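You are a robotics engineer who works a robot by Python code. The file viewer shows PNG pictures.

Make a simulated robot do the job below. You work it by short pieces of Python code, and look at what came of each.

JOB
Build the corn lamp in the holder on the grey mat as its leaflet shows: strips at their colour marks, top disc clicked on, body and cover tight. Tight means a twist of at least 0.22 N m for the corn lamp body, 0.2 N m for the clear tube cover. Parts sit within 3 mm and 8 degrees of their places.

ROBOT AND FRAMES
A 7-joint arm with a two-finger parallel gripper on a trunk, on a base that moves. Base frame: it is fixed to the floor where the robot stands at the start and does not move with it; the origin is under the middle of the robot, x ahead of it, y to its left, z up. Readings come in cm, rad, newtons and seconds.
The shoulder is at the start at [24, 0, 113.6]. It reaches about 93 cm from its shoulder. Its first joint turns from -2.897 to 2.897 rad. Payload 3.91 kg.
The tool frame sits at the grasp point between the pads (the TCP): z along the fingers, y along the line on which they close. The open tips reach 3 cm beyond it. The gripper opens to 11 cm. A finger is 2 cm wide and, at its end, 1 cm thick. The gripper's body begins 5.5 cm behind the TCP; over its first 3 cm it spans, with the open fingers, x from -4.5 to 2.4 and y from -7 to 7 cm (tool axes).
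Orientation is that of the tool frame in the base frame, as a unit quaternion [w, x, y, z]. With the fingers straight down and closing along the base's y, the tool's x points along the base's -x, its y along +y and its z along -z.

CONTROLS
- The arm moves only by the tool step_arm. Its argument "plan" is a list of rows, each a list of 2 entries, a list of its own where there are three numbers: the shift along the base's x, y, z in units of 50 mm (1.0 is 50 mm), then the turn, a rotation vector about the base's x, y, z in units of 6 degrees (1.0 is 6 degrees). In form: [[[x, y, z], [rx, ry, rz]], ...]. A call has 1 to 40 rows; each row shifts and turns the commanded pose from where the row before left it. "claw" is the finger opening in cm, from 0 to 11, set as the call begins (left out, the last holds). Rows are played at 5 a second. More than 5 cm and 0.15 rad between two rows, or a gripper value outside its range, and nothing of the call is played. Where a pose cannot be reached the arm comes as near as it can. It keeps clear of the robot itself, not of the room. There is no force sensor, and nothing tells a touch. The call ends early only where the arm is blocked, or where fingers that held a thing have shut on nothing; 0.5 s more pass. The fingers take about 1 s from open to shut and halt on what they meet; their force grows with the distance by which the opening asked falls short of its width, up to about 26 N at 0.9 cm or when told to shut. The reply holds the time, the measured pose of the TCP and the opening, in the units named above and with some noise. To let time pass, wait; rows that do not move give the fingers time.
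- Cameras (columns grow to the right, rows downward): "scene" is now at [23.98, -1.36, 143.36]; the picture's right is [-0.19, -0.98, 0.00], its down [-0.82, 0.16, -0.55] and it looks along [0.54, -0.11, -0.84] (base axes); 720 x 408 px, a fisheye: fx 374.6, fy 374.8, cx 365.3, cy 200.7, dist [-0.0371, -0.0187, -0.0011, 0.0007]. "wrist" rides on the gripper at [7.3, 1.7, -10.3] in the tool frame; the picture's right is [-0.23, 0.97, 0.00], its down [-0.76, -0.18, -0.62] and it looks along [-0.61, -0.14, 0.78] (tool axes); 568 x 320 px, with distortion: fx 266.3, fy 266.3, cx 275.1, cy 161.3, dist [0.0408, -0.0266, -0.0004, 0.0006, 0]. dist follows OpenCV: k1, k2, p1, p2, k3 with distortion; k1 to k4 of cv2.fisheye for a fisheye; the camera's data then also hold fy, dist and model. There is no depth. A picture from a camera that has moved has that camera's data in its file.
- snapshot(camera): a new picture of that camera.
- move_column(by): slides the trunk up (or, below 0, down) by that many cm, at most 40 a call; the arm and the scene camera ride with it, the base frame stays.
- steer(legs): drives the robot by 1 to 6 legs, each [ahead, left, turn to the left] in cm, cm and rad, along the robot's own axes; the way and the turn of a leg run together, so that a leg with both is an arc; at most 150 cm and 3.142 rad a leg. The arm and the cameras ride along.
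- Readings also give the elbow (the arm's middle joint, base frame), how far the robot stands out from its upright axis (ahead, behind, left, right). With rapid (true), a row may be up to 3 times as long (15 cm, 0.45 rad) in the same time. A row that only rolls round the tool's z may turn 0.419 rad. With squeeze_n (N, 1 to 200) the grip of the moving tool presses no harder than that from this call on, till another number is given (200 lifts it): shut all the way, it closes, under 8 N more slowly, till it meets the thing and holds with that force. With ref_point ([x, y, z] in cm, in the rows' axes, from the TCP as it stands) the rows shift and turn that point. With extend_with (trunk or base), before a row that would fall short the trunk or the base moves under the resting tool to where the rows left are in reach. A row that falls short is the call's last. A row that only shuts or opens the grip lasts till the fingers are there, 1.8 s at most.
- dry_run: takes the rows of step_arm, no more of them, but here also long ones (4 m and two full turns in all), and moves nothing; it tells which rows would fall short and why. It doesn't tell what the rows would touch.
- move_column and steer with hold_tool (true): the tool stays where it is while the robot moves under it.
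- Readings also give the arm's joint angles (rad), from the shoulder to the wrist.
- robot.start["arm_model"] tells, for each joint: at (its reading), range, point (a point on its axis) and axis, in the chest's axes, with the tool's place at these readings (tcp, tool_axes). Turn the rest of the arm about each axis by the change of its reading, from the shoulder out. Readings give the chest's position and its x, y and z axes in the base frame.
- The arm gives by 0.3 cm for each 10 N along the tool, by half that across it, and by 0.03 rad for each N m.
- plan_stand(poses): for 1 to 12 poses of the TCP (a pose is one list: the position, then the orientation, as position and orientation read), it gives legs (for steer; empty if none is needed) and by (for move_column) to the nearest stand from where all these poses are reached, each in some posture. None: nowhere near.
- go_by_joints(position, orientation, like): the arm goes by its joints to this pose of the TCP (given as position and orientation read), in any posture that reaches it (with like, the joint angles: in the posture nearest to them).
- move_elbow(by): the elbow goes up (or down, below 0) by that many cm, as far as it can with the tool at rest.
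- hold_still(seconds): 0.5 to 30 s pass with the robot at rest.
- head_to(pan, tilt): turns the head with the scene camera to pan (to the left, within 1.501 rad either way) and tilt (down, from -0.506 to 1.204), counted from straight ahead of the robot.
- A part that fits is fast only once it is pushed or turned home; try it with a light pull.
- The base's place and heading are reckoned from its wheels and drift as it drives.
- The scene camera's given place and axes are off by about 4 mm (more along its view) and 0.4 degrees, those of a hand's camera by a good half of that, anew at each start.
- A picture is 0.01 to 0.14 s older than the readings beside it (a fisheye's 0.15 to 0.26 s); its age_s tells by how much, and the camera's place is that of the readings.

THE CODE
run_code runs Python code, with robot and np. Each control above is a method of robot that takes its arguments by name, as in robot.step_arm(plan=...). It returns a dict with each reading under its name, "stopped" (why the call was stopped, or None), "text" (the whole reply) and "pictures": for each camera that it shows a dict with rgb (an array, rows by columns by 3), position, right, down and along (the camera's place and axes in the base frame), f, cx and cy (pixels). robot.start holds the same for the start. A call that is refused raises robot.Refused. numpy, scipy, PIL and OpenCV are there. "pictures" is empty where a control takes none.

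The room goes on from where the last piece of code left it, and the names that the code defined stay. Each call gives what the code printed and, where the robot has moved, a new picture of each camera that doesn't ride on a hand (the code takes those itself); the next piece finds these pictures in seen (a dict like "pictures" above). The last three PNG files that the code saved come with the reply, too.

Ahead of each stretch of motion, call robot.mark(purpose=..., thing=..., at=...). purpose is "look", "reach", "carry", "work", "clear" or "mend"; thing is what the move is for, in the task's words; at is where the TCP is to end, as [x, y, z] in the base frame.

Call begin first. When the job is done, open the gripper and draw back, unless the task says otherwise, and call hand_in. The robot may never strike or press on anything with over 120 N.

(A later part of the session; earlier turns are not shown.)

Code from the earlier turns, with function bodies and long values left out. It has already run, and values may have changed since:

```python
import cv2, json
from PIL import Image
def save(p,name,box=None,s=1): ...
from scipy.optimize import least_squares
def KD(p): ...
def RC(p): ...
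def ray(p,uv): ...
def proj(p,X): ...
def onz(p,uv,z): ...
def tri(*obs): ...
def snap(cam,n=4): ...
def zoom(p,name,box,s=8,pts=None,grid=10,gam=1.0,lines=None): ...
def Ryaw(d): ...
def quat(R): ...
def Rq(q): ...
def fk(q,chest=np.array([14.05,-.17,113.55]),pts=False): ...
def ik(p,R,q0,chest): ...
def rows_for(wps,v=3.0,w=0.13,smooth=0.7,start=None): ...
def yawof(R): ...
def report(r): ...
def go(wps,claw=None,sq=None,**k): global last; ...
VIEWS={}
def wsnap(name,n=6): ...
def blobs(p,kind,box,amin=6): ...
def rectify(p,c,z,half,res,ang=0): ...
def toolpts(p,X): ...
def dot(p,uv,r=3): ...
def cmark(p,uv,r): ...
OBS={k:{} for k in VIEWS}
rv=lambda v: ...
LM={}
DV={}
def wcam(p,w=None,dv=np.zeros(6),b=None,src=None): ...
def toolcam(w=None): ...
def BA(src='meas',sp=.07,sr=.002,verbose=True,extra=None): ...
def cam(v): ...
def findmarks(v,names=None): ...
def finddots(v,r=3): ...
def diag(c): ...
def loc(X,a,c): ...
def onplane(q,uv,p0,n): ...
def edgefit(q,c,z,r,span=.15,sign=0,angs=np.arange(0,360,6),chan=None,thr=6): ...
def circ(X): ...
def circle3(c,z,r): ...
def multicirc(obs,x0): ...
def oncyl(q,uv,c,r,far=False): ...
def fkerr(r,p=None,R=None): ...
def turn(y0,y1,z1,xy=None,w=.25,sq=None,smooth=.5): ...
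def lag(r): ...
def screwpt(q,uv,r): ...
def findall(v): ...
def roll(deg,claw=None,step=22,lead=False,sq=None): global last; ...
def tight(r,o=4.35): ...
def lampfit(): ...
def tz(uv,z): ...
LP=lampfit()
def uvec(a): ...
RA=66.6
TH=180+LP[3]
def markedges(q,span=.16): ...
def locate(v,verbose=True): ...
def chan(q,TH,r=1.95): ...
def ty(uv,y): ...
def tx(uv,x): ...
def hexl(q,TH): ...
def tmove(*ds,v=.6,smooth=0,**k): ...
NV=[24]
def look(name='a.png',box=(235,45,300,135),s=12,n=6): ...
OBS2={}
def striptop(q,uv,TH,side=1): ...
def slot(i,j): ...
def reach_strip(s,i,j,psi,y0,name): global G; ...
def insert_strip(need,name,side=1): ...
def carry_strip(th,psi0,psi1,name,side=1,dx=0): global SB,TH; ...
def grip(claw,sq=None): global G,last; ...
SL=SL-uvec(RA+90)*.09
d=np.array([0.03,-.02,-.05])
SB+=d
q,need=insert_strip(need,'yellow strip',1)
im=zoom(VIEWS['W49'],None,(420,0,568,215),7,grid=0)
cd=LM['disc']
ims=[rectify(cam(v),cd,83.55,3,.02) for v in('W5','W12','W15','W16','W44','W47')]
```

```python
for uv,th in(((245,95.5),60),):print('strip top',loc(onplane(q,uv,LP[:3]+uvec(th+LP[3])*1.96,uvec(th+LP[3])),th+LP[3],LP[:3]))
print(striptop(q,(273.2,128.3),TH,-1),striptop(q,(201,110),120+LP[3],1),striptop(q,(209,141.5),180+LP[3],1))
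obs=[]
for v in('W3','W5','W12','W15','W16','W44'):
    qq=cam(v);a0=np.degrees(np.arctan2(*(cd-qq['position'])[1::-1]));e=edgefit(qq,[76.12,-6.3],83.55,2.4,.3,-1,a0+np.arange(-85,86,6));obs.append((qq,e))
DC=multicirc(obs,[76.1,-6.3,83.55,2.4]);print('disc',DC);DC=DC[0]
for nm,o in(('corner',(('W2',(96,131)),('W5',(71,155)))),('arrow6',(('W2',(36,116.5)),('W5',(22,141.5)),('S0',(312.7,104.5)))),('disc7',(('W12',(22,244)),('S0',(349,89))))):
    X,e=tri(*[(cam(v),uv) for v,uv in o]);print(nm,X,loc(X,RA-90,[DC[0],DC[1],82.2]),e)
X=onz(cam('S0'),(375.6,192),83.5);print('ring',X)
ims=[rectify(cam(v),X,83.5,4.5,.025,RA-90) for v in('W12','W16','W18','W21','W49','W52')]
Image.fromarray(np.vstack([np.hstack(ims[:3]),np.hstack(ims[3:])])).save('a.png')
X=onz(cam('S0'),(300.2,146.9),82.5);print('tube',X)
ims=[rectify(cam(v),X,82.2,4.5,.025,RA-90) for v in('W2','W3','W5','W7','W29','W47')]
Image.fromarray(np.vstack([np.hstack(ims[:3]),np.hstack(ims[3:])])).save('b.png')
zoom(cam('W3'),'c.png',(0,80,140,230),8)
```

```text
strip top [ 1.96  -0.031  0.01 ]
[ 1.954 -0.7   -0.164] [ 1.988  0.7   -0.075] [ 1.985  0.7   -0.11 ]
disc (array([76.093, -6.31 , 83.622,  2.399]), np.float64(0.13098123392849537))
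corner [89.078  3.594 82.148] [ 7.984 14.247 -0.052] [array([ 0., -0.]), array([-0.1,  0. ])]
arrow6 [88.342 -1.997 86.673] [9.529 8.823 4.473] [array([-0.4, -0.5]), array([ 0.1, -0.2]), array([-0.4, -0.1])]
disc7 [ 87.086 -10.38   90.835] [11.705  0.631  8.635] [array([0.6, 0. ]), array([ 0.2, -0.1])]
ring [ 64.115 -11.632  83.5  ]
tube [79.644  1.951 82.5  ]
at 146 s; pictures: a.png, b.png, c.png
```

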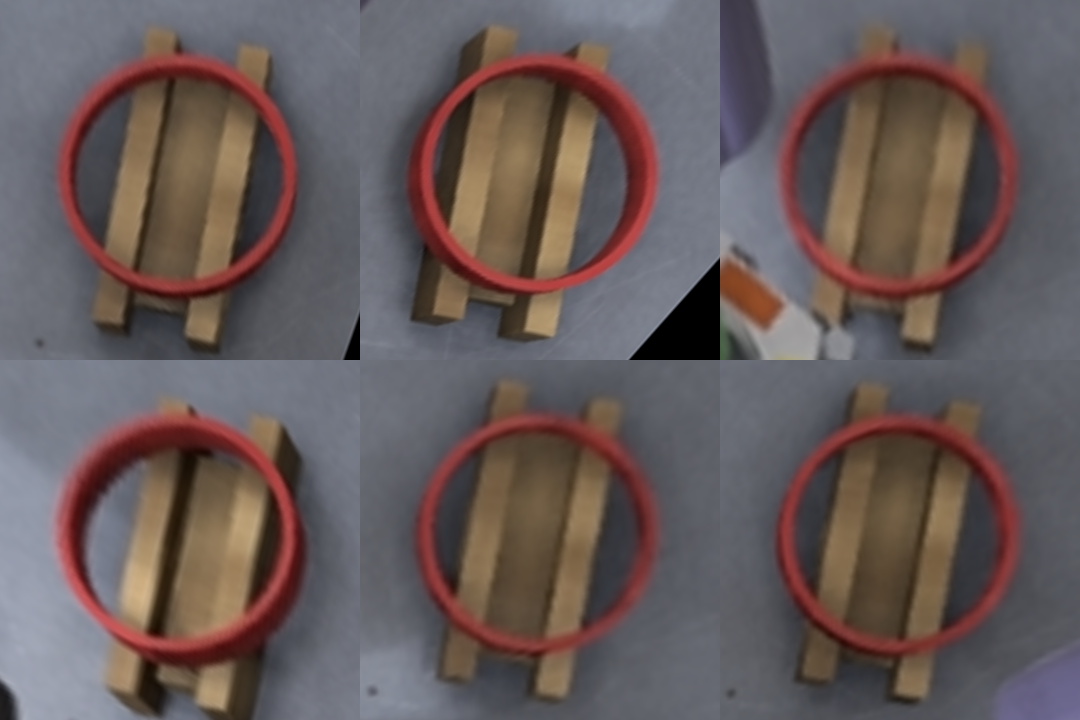

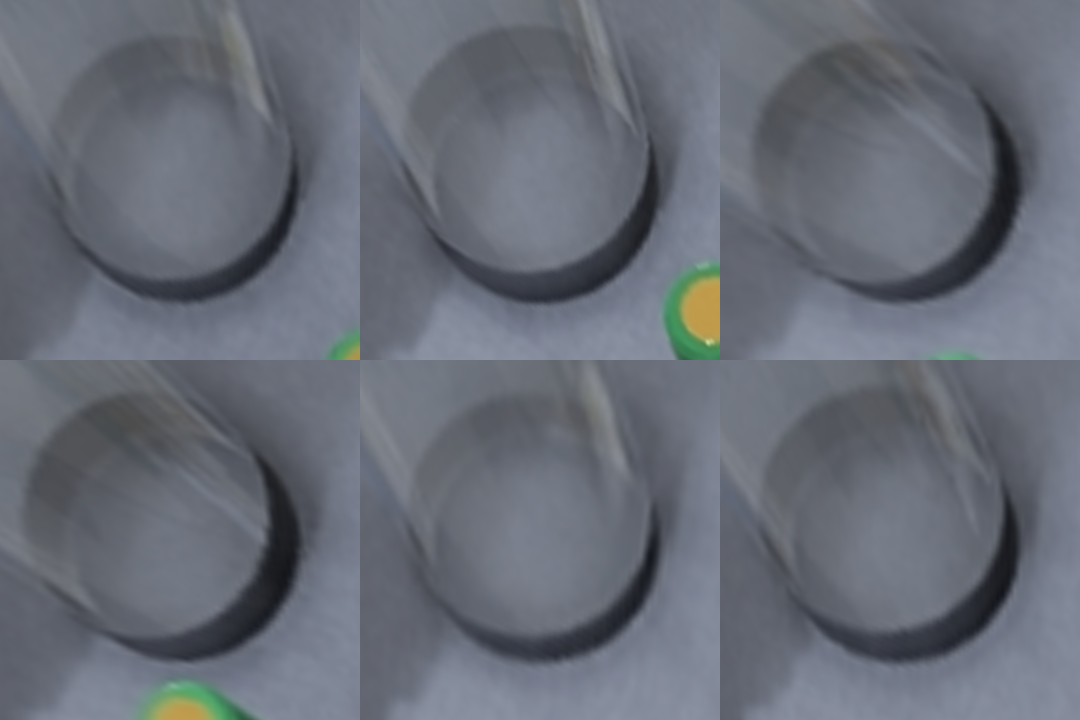

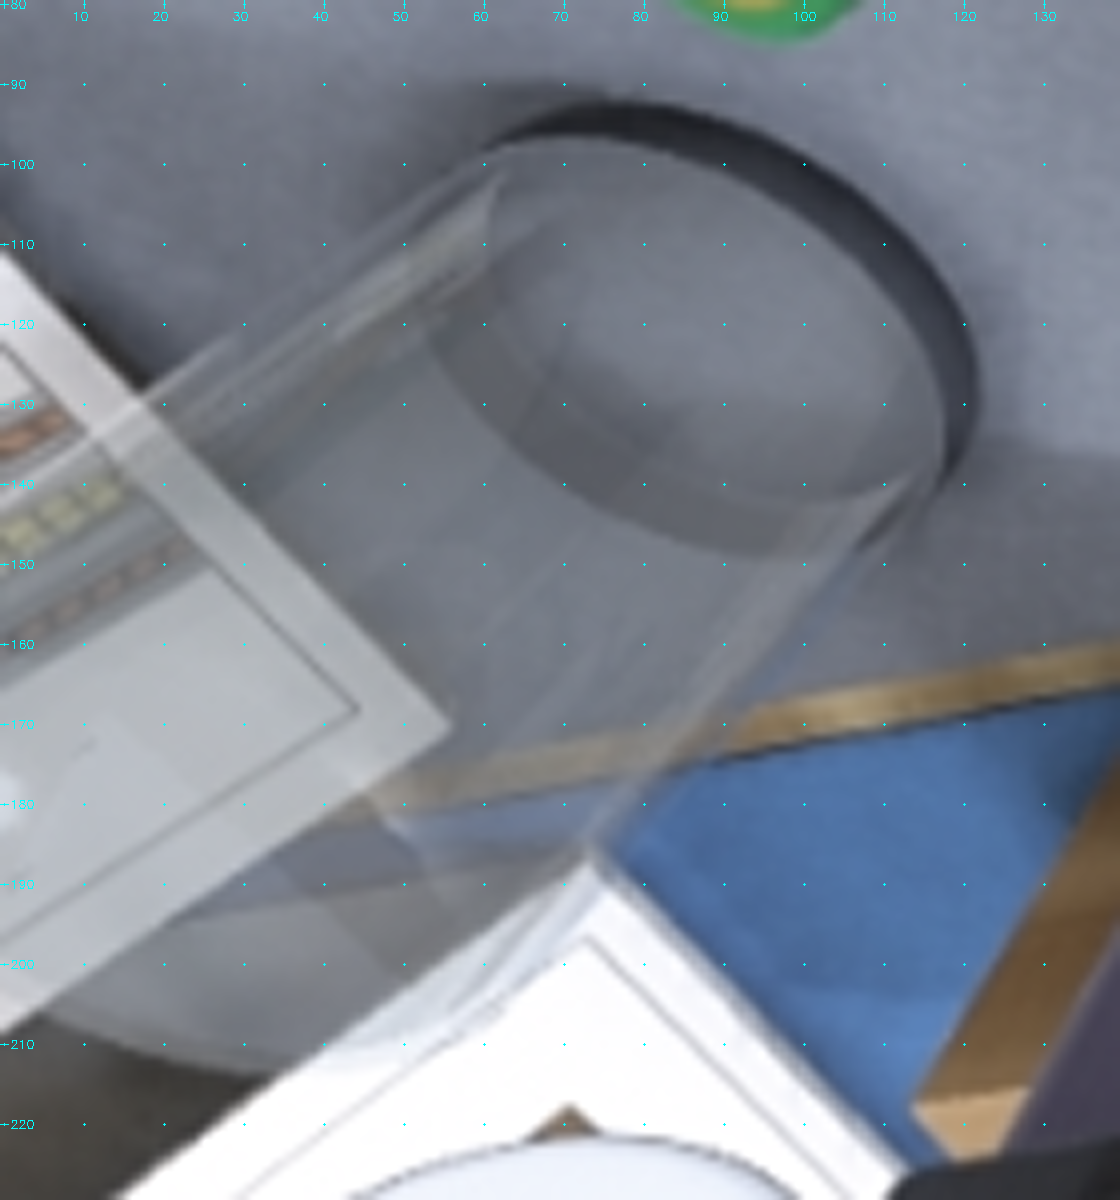

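```python
TC=np.array([79.64,1.95])
print(oncyl(cam('W3'),(25,212),TC,3,True),oncyl(cam('S0'),(296,107.5),TC,3,True),oncyl(cam('W0'),(222,217),TC,3,True))
qs=cam('S1');w=cam('W1');Rw=RC(w)
def box(c,R,lo,hi):
    P_=np.array([[x,y,z] for x in(lo[0],hi[0]) for y in(lo[1],hi[1]) for z in(lo[2],hi[2])])@R.T+c
    return [P_[[a,b]] for a in range(8) for b in range(a) if bin(a^b).count('1')==1]
L=[proj(qs,l) for l in box(w['position'],Rw,(-1.2,-2.1,-2.1),(3,2.1,.2))]
zoom(qs,'a.png',(0,60,200,230),6,lines=L,gam=.6)
qs=cam('S23');w=cam('W23');Rw=RC(w)
L=[proj(qs,l) for l in box(w['position'],Rw,(-1.2,-2.1,-2.1),(3,2.1,.2))]
zoom(qs,'b.png',(300,0,460,140),7,lines=L,gam=.6)
```

```text
[82.228  3.467 91.732] [82.605  1.496 91.531] [81.925  0.006 90.816]
at 146 s; pictures: a.png, b.png
```

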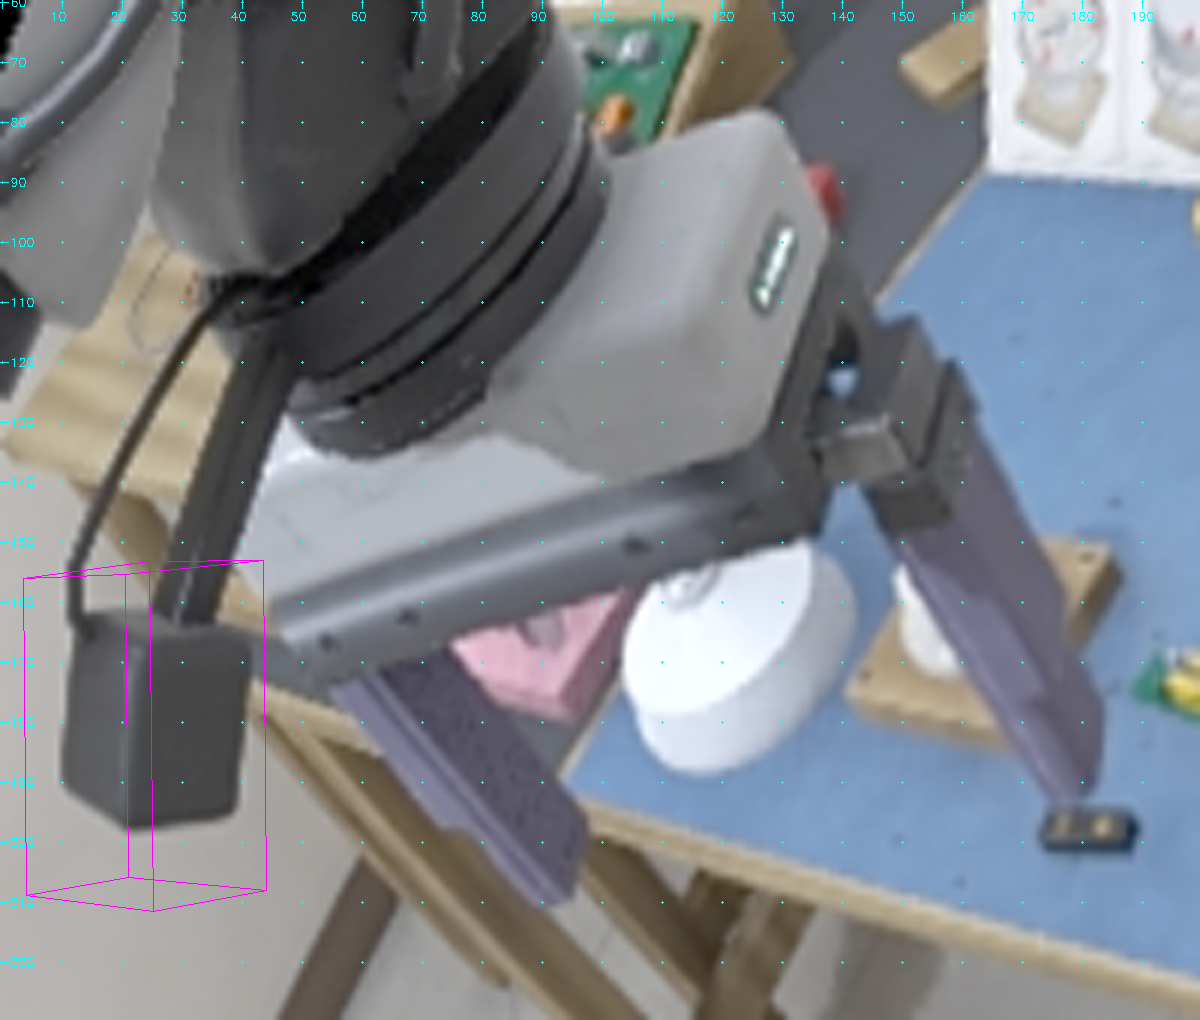

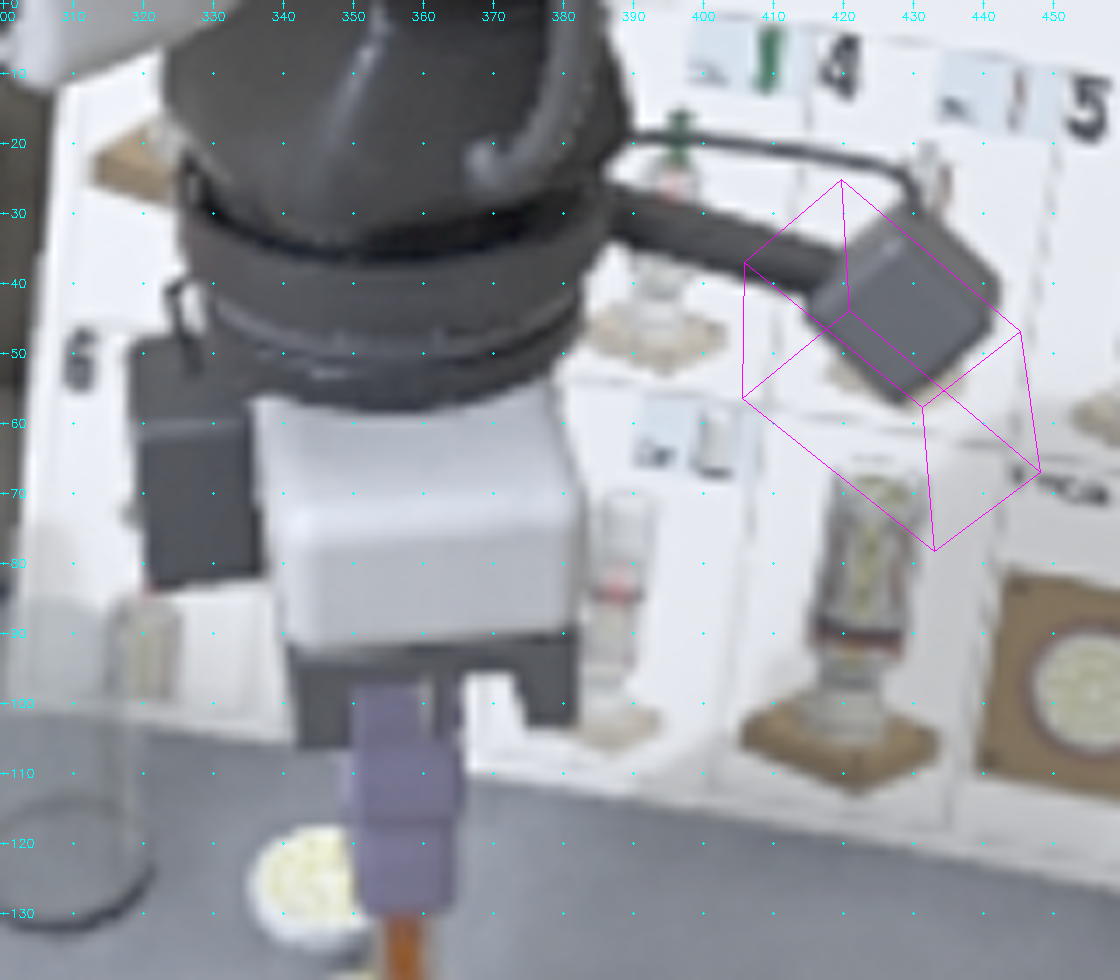

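```python
robot.mark(purpose='reach',thing='top disc',at=[76.09,-6.31,85.75])
wp=[([59,-5.2,104.2],-94),([68,-5.9,102],-100),([76.09,-6.31,92],-105),([76.09,-6.31,85.75],-105,1.5)]
print(robot.dry_run(plan=rows_for(wp)[0])['text'])
r=go(wp,claw=6.5)
def look2(n=6):
    v='W%d'%NV[0];NV[0]+=1;wsnap(v,n);OBS2[v]=OBS[v]=findall(v)
    p=VIEWS[v];ob={k:x for k,x in OBS[v].items() if k in LM};del OBS[v]
    if ob:DV[v]=least_squares(lambda dv:np.r_[dv/([.1]*3+[.0012]*3),(proj(wcam(p,dv=dv),np.array([LM[k] for k in ob]))-np.array(list(ob.values()))).ravel()/.25],np.zeros(6),loss='cauchy',f_scale=4).x
    q=cam(v);print(v,q['T'],q['RT'][:,2]);return q
q=look2();save(q,'a.png',None,2.5)
a0=np.degrees(np.arctan2(*(DC[:3]-q['position'])[1::-1]));e=edgefit(q,DC,DC[2],2.4,.35,-1,a0+np.arange(-95,96,6));x=circ(onz(q,e,DC[2]));print(x,'in tool',(np.r_[x[0][:2],DC[2]]-q['T'])@q['RT'])
Image.fromarray(rectify(q,x[0],DC[2]+.08,3,.008)).save('b.png');Wd=q
```

```text
every row is in reach
t 149.3 pos [75.99, -6.16, 85.78] err [-0.1   0.15  0.03] rot err [-0.002  0.003 -0.002] yaw -105.1 open 6.46 q [-0.536, 1.496, 1.667, 1.36, -1.522, -1.463, 1.005] chest z 113.41  
W53 cam in meas tool [  7.185   1.734 -10.357] in cmd tool [  7.334   1.638 -10.36 ]
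d5 [-2.5 -0.2] 
scrFL [-3.2 -1.2] | W53
W53 [76.078 -6.275 85.758] [-0.004 -0.002 -1.   ]
Traceback (most recent call last):
  File "code58", line 12, in <module>
    a0=np.degrees(np.arctan2(*(DC[:3]-q['position'])[1::-1]));e=edgefit(q,DC,DC[2],2.4,.35,-1,a0+np.arange(-95,96,6));x=circ(onz(q,e,DC[2]));print(x,'in tool',(np.r_[x[0][:2],DC[2]]-q['T'])@q['RT'])
                                                                                                                        ~~~~^^^^^^^^^^^^^^^^
  File "code16", line 13, in circ
    s=least_squares(lambda x:np.hypot(X[:,0]-x[0],X[:,1]-x[1])-x[2],[*X[:,:2].mean(0),2],loss='soft_l1',f_scale=.02);return s.x,s.fun.std(),len(X)
                                                                      ~^^^^^^
IndexError: too many indices for array: array is 1-dimensional, but 2 were indexed
at 149 s; pictures: scene, a.png
```

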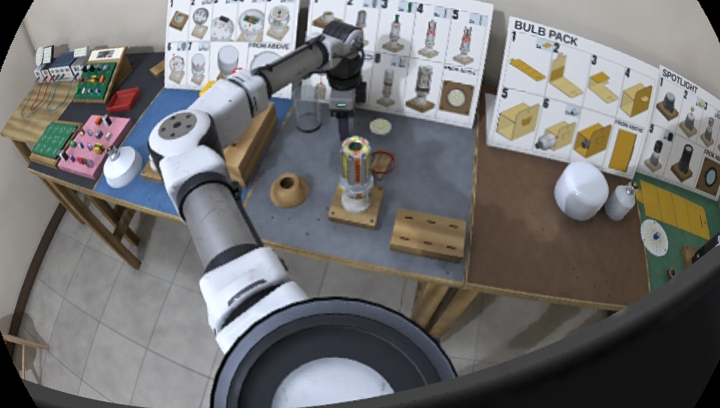

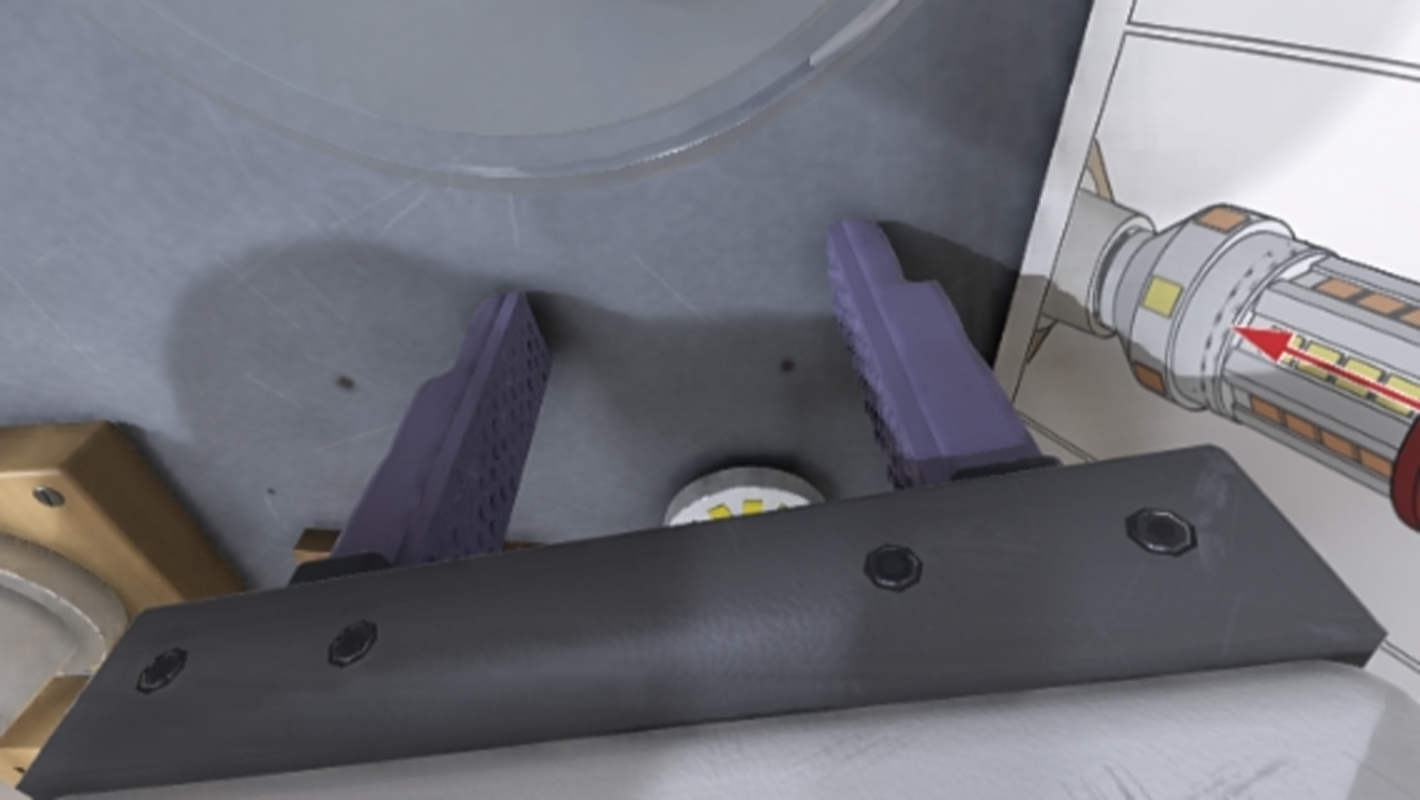

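```python
S53=snap('scene',8);VIEWS['S53']=S53;qs=cam('S53')
X=onz(qs,(381,127),DC[2]);print(X)
for it in range(2):
    e=edgefit(qs,X,DC[2],2.45,.6,-1,np.arange(-100,90,6));x=circ(onz(qs,e,DC[2]));X[:2]=x[0][:2];print(x)
e=edgefit(cam('S1'),DC,DC[2],2.45,.6,-1,np.arange(-100,90,6));print('ref',circ(onz(cam('S1'),e,DC[2])))
for k in('scrNL','scrNR','d4','d3'):uv=proj(qs,LM[k]);print(k,dot(qs,uv,2)-uv)
zoom(qs,'a.png',(290,80,420,190),9,lines=[proj(qs,circle3(X,DC[2],2.4)),proj(qs,circle3(TC,82.2,3))])
zoom(q,'b.png',(250,170,350,220),12,lines=[proj(q,circle3(X,DC[2],2.4))])
im=zoom(q,None,(400,40,568,220),6,grid=0);Image.fromarray(np.rot90(im,1)).save('c.png')
```

```text
[ 73.727 -13.843  83.622]
(array([ 74.198, -13.728,   2.417]), np.float64(0.05975185085643488), 32)
(array([ 74.198, -13.738,   2.409]), np.float64(0.09203991939848938), 32)
ref (array([76.17 , -6.348,  2.391]), np.float64(0.07729168306171379), 32)
scrNL [0.279 0.094]
scrNR [0.251 0.133]
d4 [0.145 0.137]
d3 [ 0.325 -0.214]
at 149 s; pictures: a.png, b.png, c.png
```

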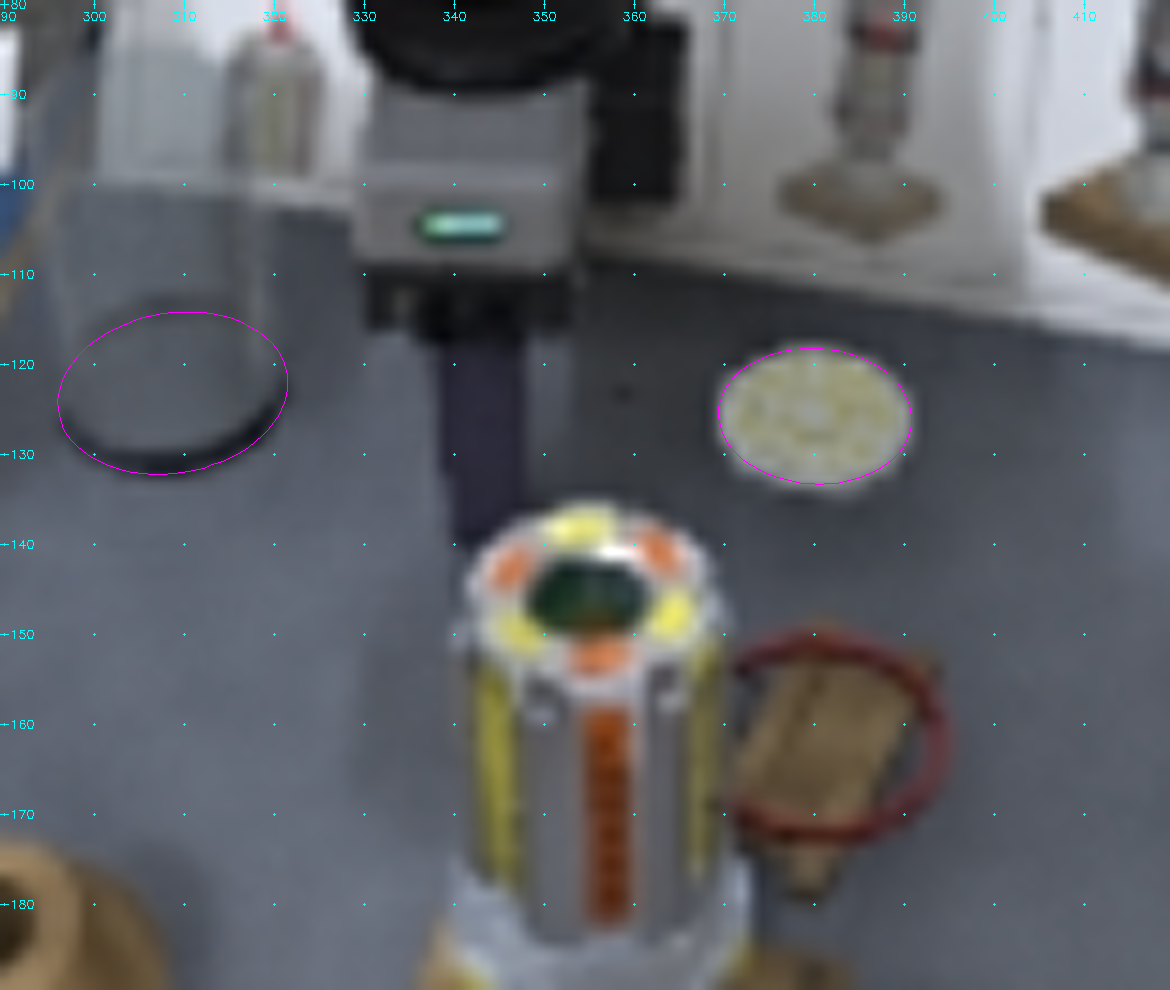

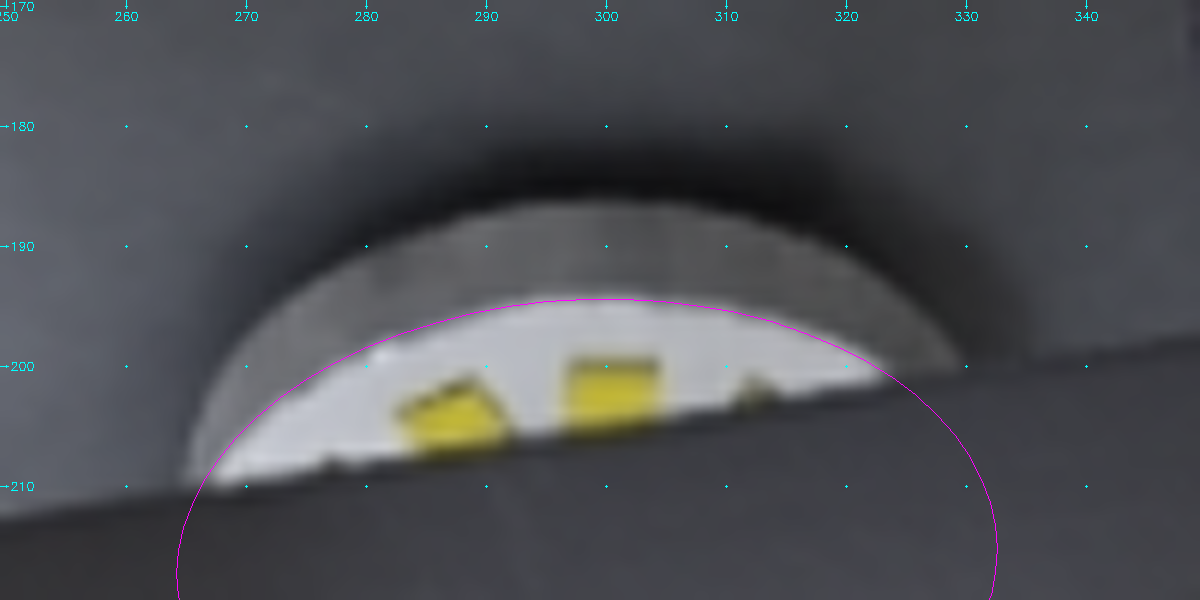

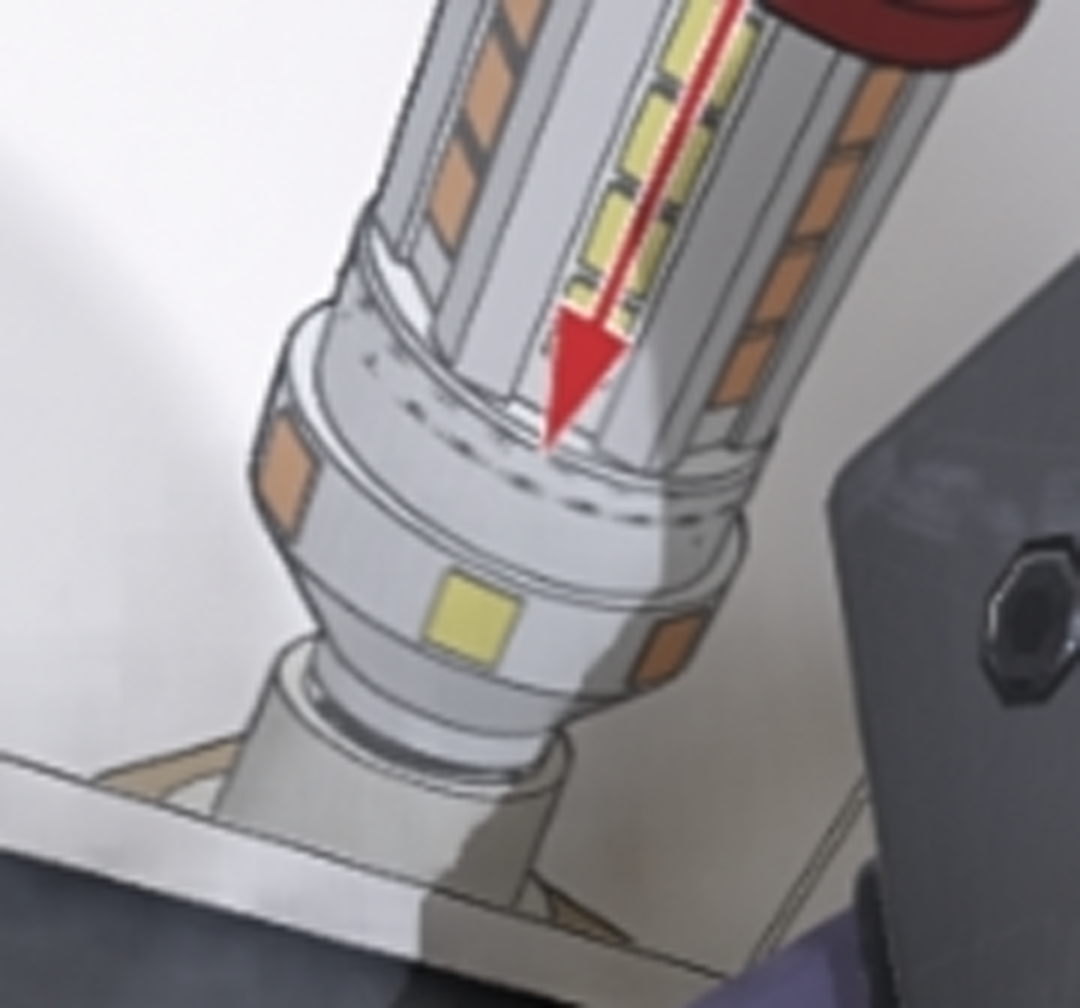

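```python
DC[:2]=[74.18,-13.73]
robot.mark(purpose='mend',thing='top disc',at=[74.18,-13.73,85.75])
r=go([([75.8,-7.6,87.8],-105),([74.18,-13.73,88],-105),([74.18,-13.73,85.75],-105,1)],v=2.5)
q=look2();save(q,'a.png',None,2.5)
try:
    a0=np.degrees(np.arctan2(*(DC[:3]-q['position'])[1::-1]));e=edgefit(q,DC,DC[2],2.4,.35,-1,a0+np.arange(-95,96,6));x=circ(onz(q,e,DC[2]));print(x,'in tool',(np.r_[x[0][:2],DC[2]]-q['T'])@q['RT'])
    Image.fromarray(rectify(q,x[0],DC[2]+.08,3,.008)).save('b.png');Wd=q
except Exception as ex:print(ex)
# leaflet, flattened
A_=np.array([89.078,3.594,82.148]);up=np.array([*(uvec(RA-90)[:2]*.385),.923]);rt=-uvec(RA)
def leaf(qq,c,half,res):
    n=int(2*half/res);a=(np.arange(n)-(n-1)/2)*res;U,V=np.meshgrid(a,a);X=c+U.reshape(-1,1)*rt-V.reshape(-1,1)*up
    uv=proj(qq,X).reshape(n,n,2).astype(np.float32);return cv2.remap(qq['rgb'],uv[...,0],uv[...,1],cv2.INTER_CUBIC)
nl=np.cross(rt,up)
ims=[leaf(cam(v),onplane(cam(v),uv,A_,nl),h,h/300) for v,uv,h in(('W12',(28,240),2.5),('W18',(71,168),4.5),('W49',(484,150),7),('W52',tuple(proj(cam('W52'),onplane(cam('W49'),(510,160),A_,nl))),3))]
Image.fromarray(np.vstack([np.hstack(ims[:2]),np.hstack(ims[2:])])).save('c.png')
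```

```text
t 151.2 pos [74.19, -13.62, 85.82] err [0.01 0.11 0.07] rot err [-0.002  0.003 -0.002] yaw -105.1 open 6.46 q [-0.417, 1.484, 1.658, 1.374, -1.508, -1.47, 0.869] chest z 113.66  
W54 cam in meas tool [  7.215   1.726 -10.317] in cmd tool [  7.353   1.747 -10.36 ]
d5 [-0.9 -0.9] 
| W54
W54 [ 74.189 -13.662  85.814] [-0.003 -0.002 -1.   ]
(array([ 74.24 , -13.741,   2.402]), np.float64(0.009016082453963724), 32) in tool [-0.056  0.076  2.192]
at 151 s; pictures: scene, a.png, b.png, c.png
```

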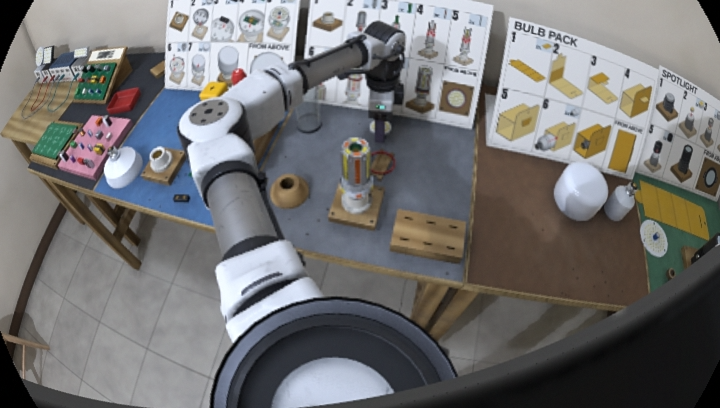

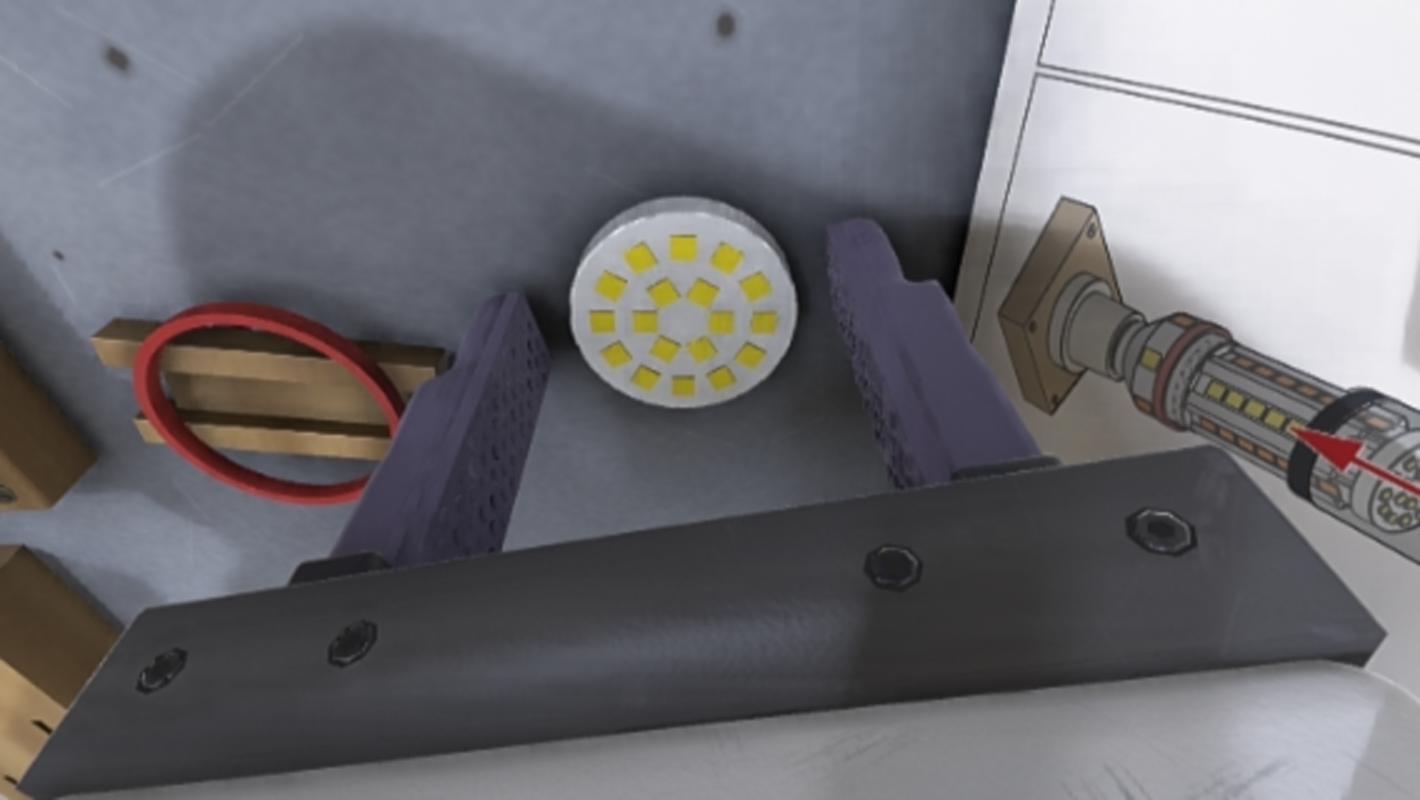

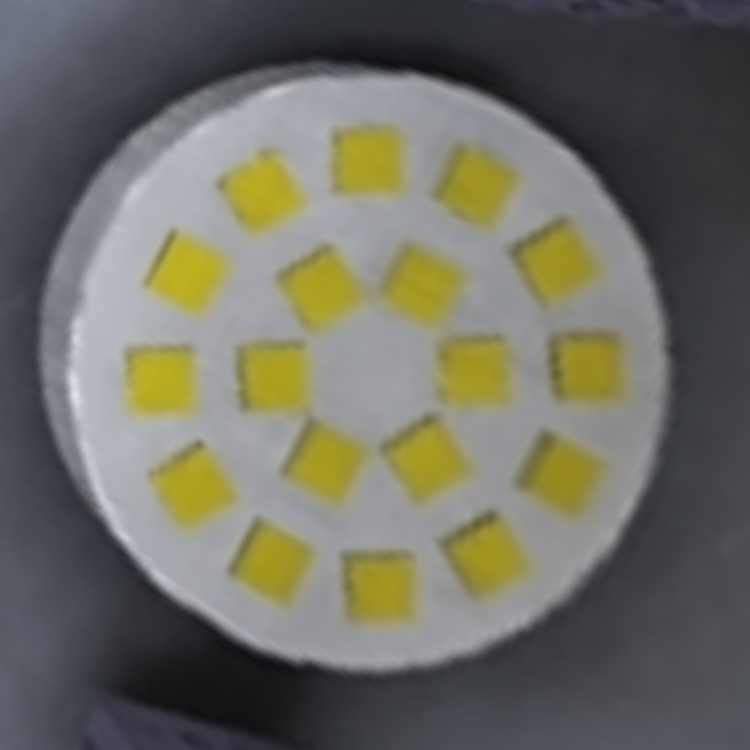

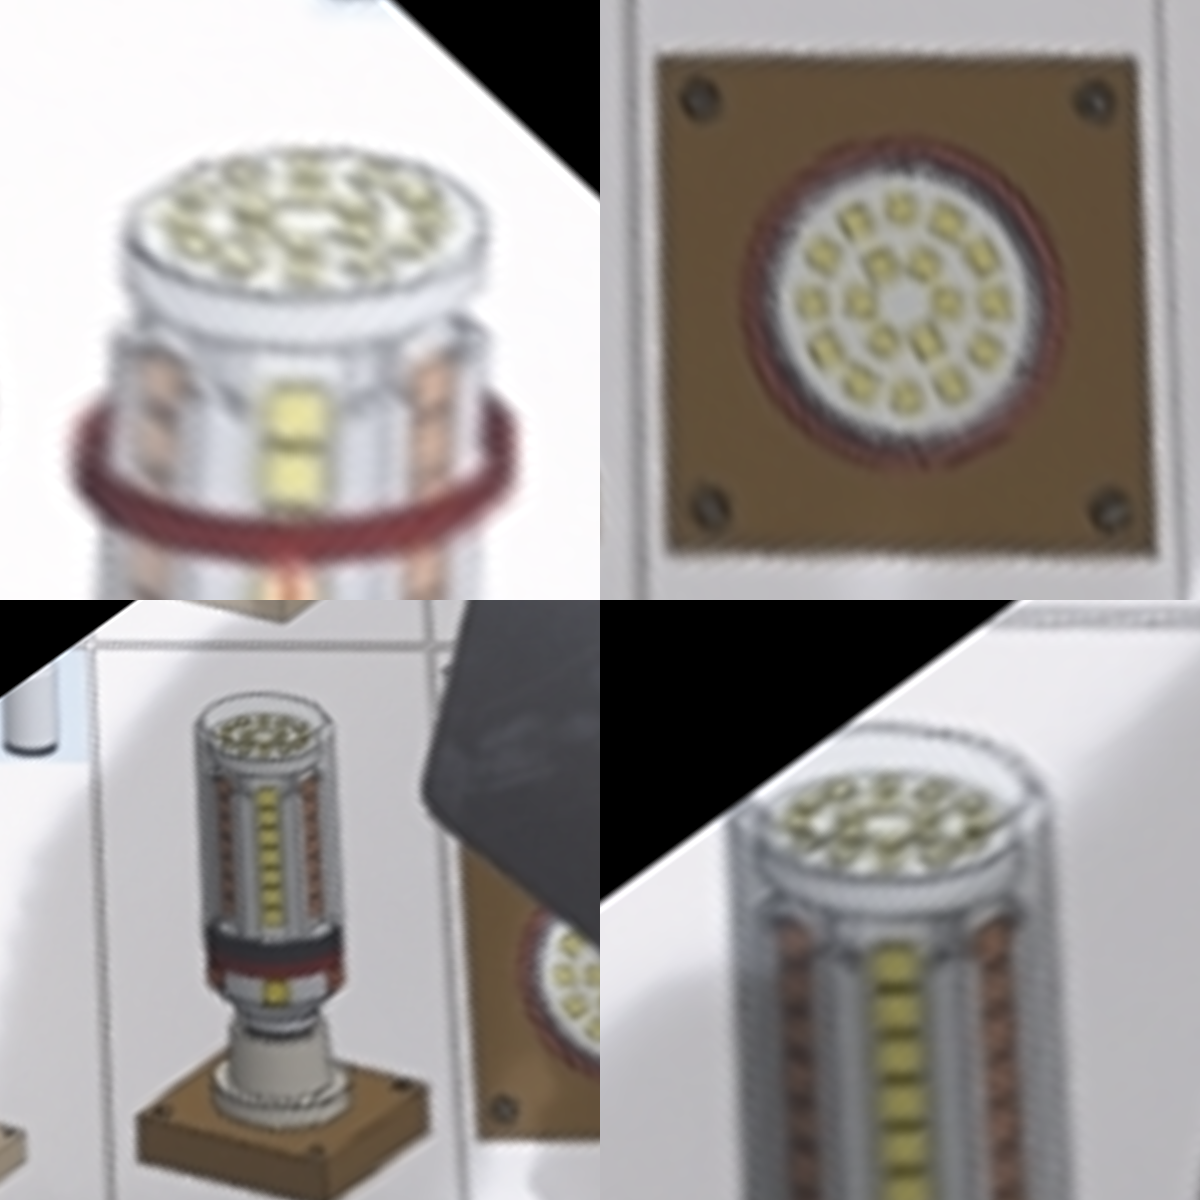

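```python
r=grip(0,200)
assert 4.4<r['opening']<4.95
robot.mark(purpose='carry',thing='top disc',at=[55.15,-5.02,102.5])
PD=-79.2
wp=[([74.18,-13.73,89],-105,2),([70,-11.8,103],-95),([60,-7.2,108],-84),([55.17,-5.05,108],PD),([55.17,-5.05,107],PD,1)]
r=go(wp)
TH=LP[3];SB=np.zeros(3);q,_=look('a.png',(205,10,345,175),7)
t=toolcam();t['rgb']=q['rgb'];e=edgefit(t,[0,0],2.19,2.4,.3,0,np.r_[125:236:6,-50:51:6]);x=circ(onz(t,e,2.19));print('disc in tool',x)
print('lamp in tool',(LP[:3]-q['T'])@q['RT'])
```

```text
t 152.4 pos [74.2, -13.62, 85.82] err [0.02 0.11 0.07] rot err [-0.002  0.003 -0.002] yaw -105.1 open 4.63 q [-0.417, 1.484, 1.656, 1.374, -1.506, -1.47, 0.869] chest z 113.66  
t 156.1 pos [55.08, -5.02, 106.99] err [-0.09  0.03 -0.01] rot err [ 0.004  0.005 -0.002] yaw -79.3 open 4.63 q [-0.899, 1.773, 1.292, 2.115, -1.894, -1.702, 0.119] chest z 113.68  
W55 cam in meas tool [  7.181   1.635 -10.343] in cmd tool [  7.177   1.603 -10.36 ]
d5 [-0.1 -1.3] scrFL [-0.1 -1.3] scrNR [-0.3 -0.9] d9 [-0.5 -0.5] 
scrFL [-0.3 -1.6] scrNR [-0.4 -1.1] | W55
W55 dv [-0.002 -0.108 -0.024 -0.11  -0.15  -0.081] edges 41 rms 0.7
mouth in tool [-0.387  2.01   8.099] vertical in tool [-0.003  0.003  1.   ] yaw diff 13.280261502856732
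need [-0.387  2.01   8.099]
disc in tool (array([0.095, 0.036, 2.529]), np.float64(0.045155829185853334), 36)
lamp in tool [0.064 0.11  7.305]
at 156 s; pictures: scene, a.png
```

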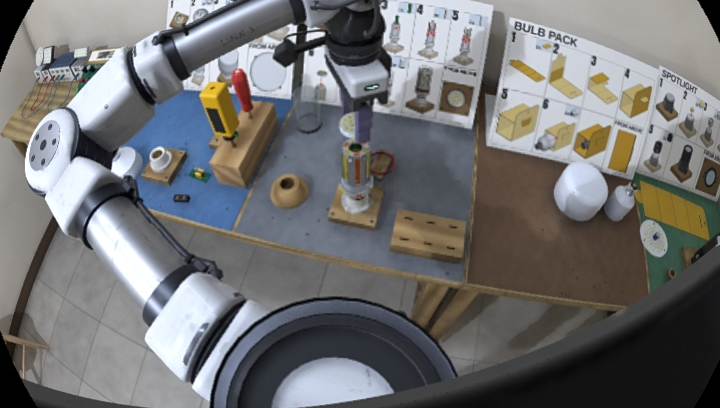

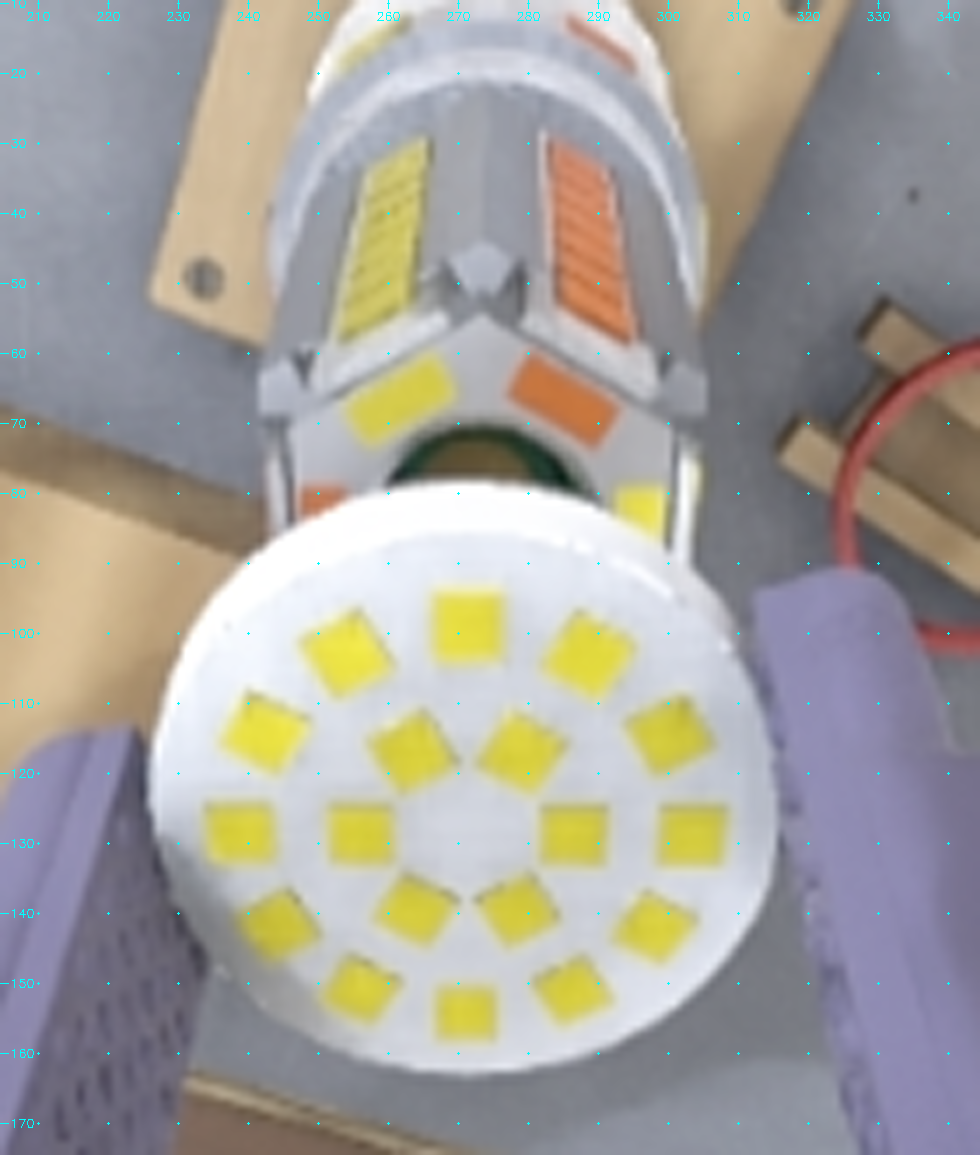

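```python
print(onz(t,(271.3,128.7),2.1),oncyl(t,(271.3,78.2),[-.05,0],2.4),oncyl(t,(271.3,85.7),[-.05,0],2.4))
def discfit(q):
    t=toolcam();b=[x for x in blobs(q,45,(228,88,316,165),20) if x[3]=='Y' and x[2]<160];uv=np.array([x[:2] for x in b])
    M=np.array([uvec(a)*.8 for a in range(0,360,60)]+[uvec(a)*1.7 for a in range(0,360,30)])
    def f(x):
        pr=proj(t,M@rv(x[3:]).T+x[:3]);d=uv[:,None]-pr[None];i=np.linalg.norm(d,axis=2).argmin(1);return d[np.arange(len(uv)),i].ravel()
    s=least_squares(f,DF[0],loss='cauchy',f_scale=.7);print('disc in tool',s.x,len(uv),np.median(abs(s.fun)).round(2),'LED top over rim',(q['T']+q['RT']@s.x[:3]-LP[:3]));return s.x
DF=[[-.05,0,2.1,0,0,np.radians(43.5)]];discfit(q)
robot.mark(purpose='work',thing='top disc',at=[55.15,-5.02,102.4])
r=tmove([.1,.09,1.2],[.1,.09,4.25],v=.6)
q=look2();discfit(q);zoom(q,'a.png',(205,10,345,175),7)
```

```text
[-0.039  0.002  2.1  ] [2.287 0.548 2.983] [2.284 0.558 2.069]
disc in tool [-0.012  0.005  2.048  0.009  0.     0.761] 18 0.03 LED top over rim [-0.073 -0.108  5.258]
t 158.1 pos [55.13, -4.95, 102.71] err [-0.11  -0.015 -0.04 ] rot err [ 0.003  0.003 -0.004] yaw -79.4 open 4.63 q [-0.904, 1.726, 1.379, 2.154, -1.808, -1.646, 0.11] chest z 113.7  
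W56 cam in meas tool [  7.146   1.593 -10.462] in cmd tool [  7.112   1.54  -10.44 ]
d5 [-0.1 -1.2] scrFL [-0.1 -1.4] scrNR [ 0.1 -1.2] d9 [-0.5 -1.2] 
scrFL [ 0.  -1.6] scrNR [-0.2 -1.6] | W56
W56 [ 55.141  -5.071 102.768] [-0.003  0.002 -1.   ]
disc in tool [-0.009  0.006  2.042  0.009  0.     0.761] 18 0.04 LED top over rim [-0.009 -0.048  1.065]
at 158 s; pictures: scene, a.png
```

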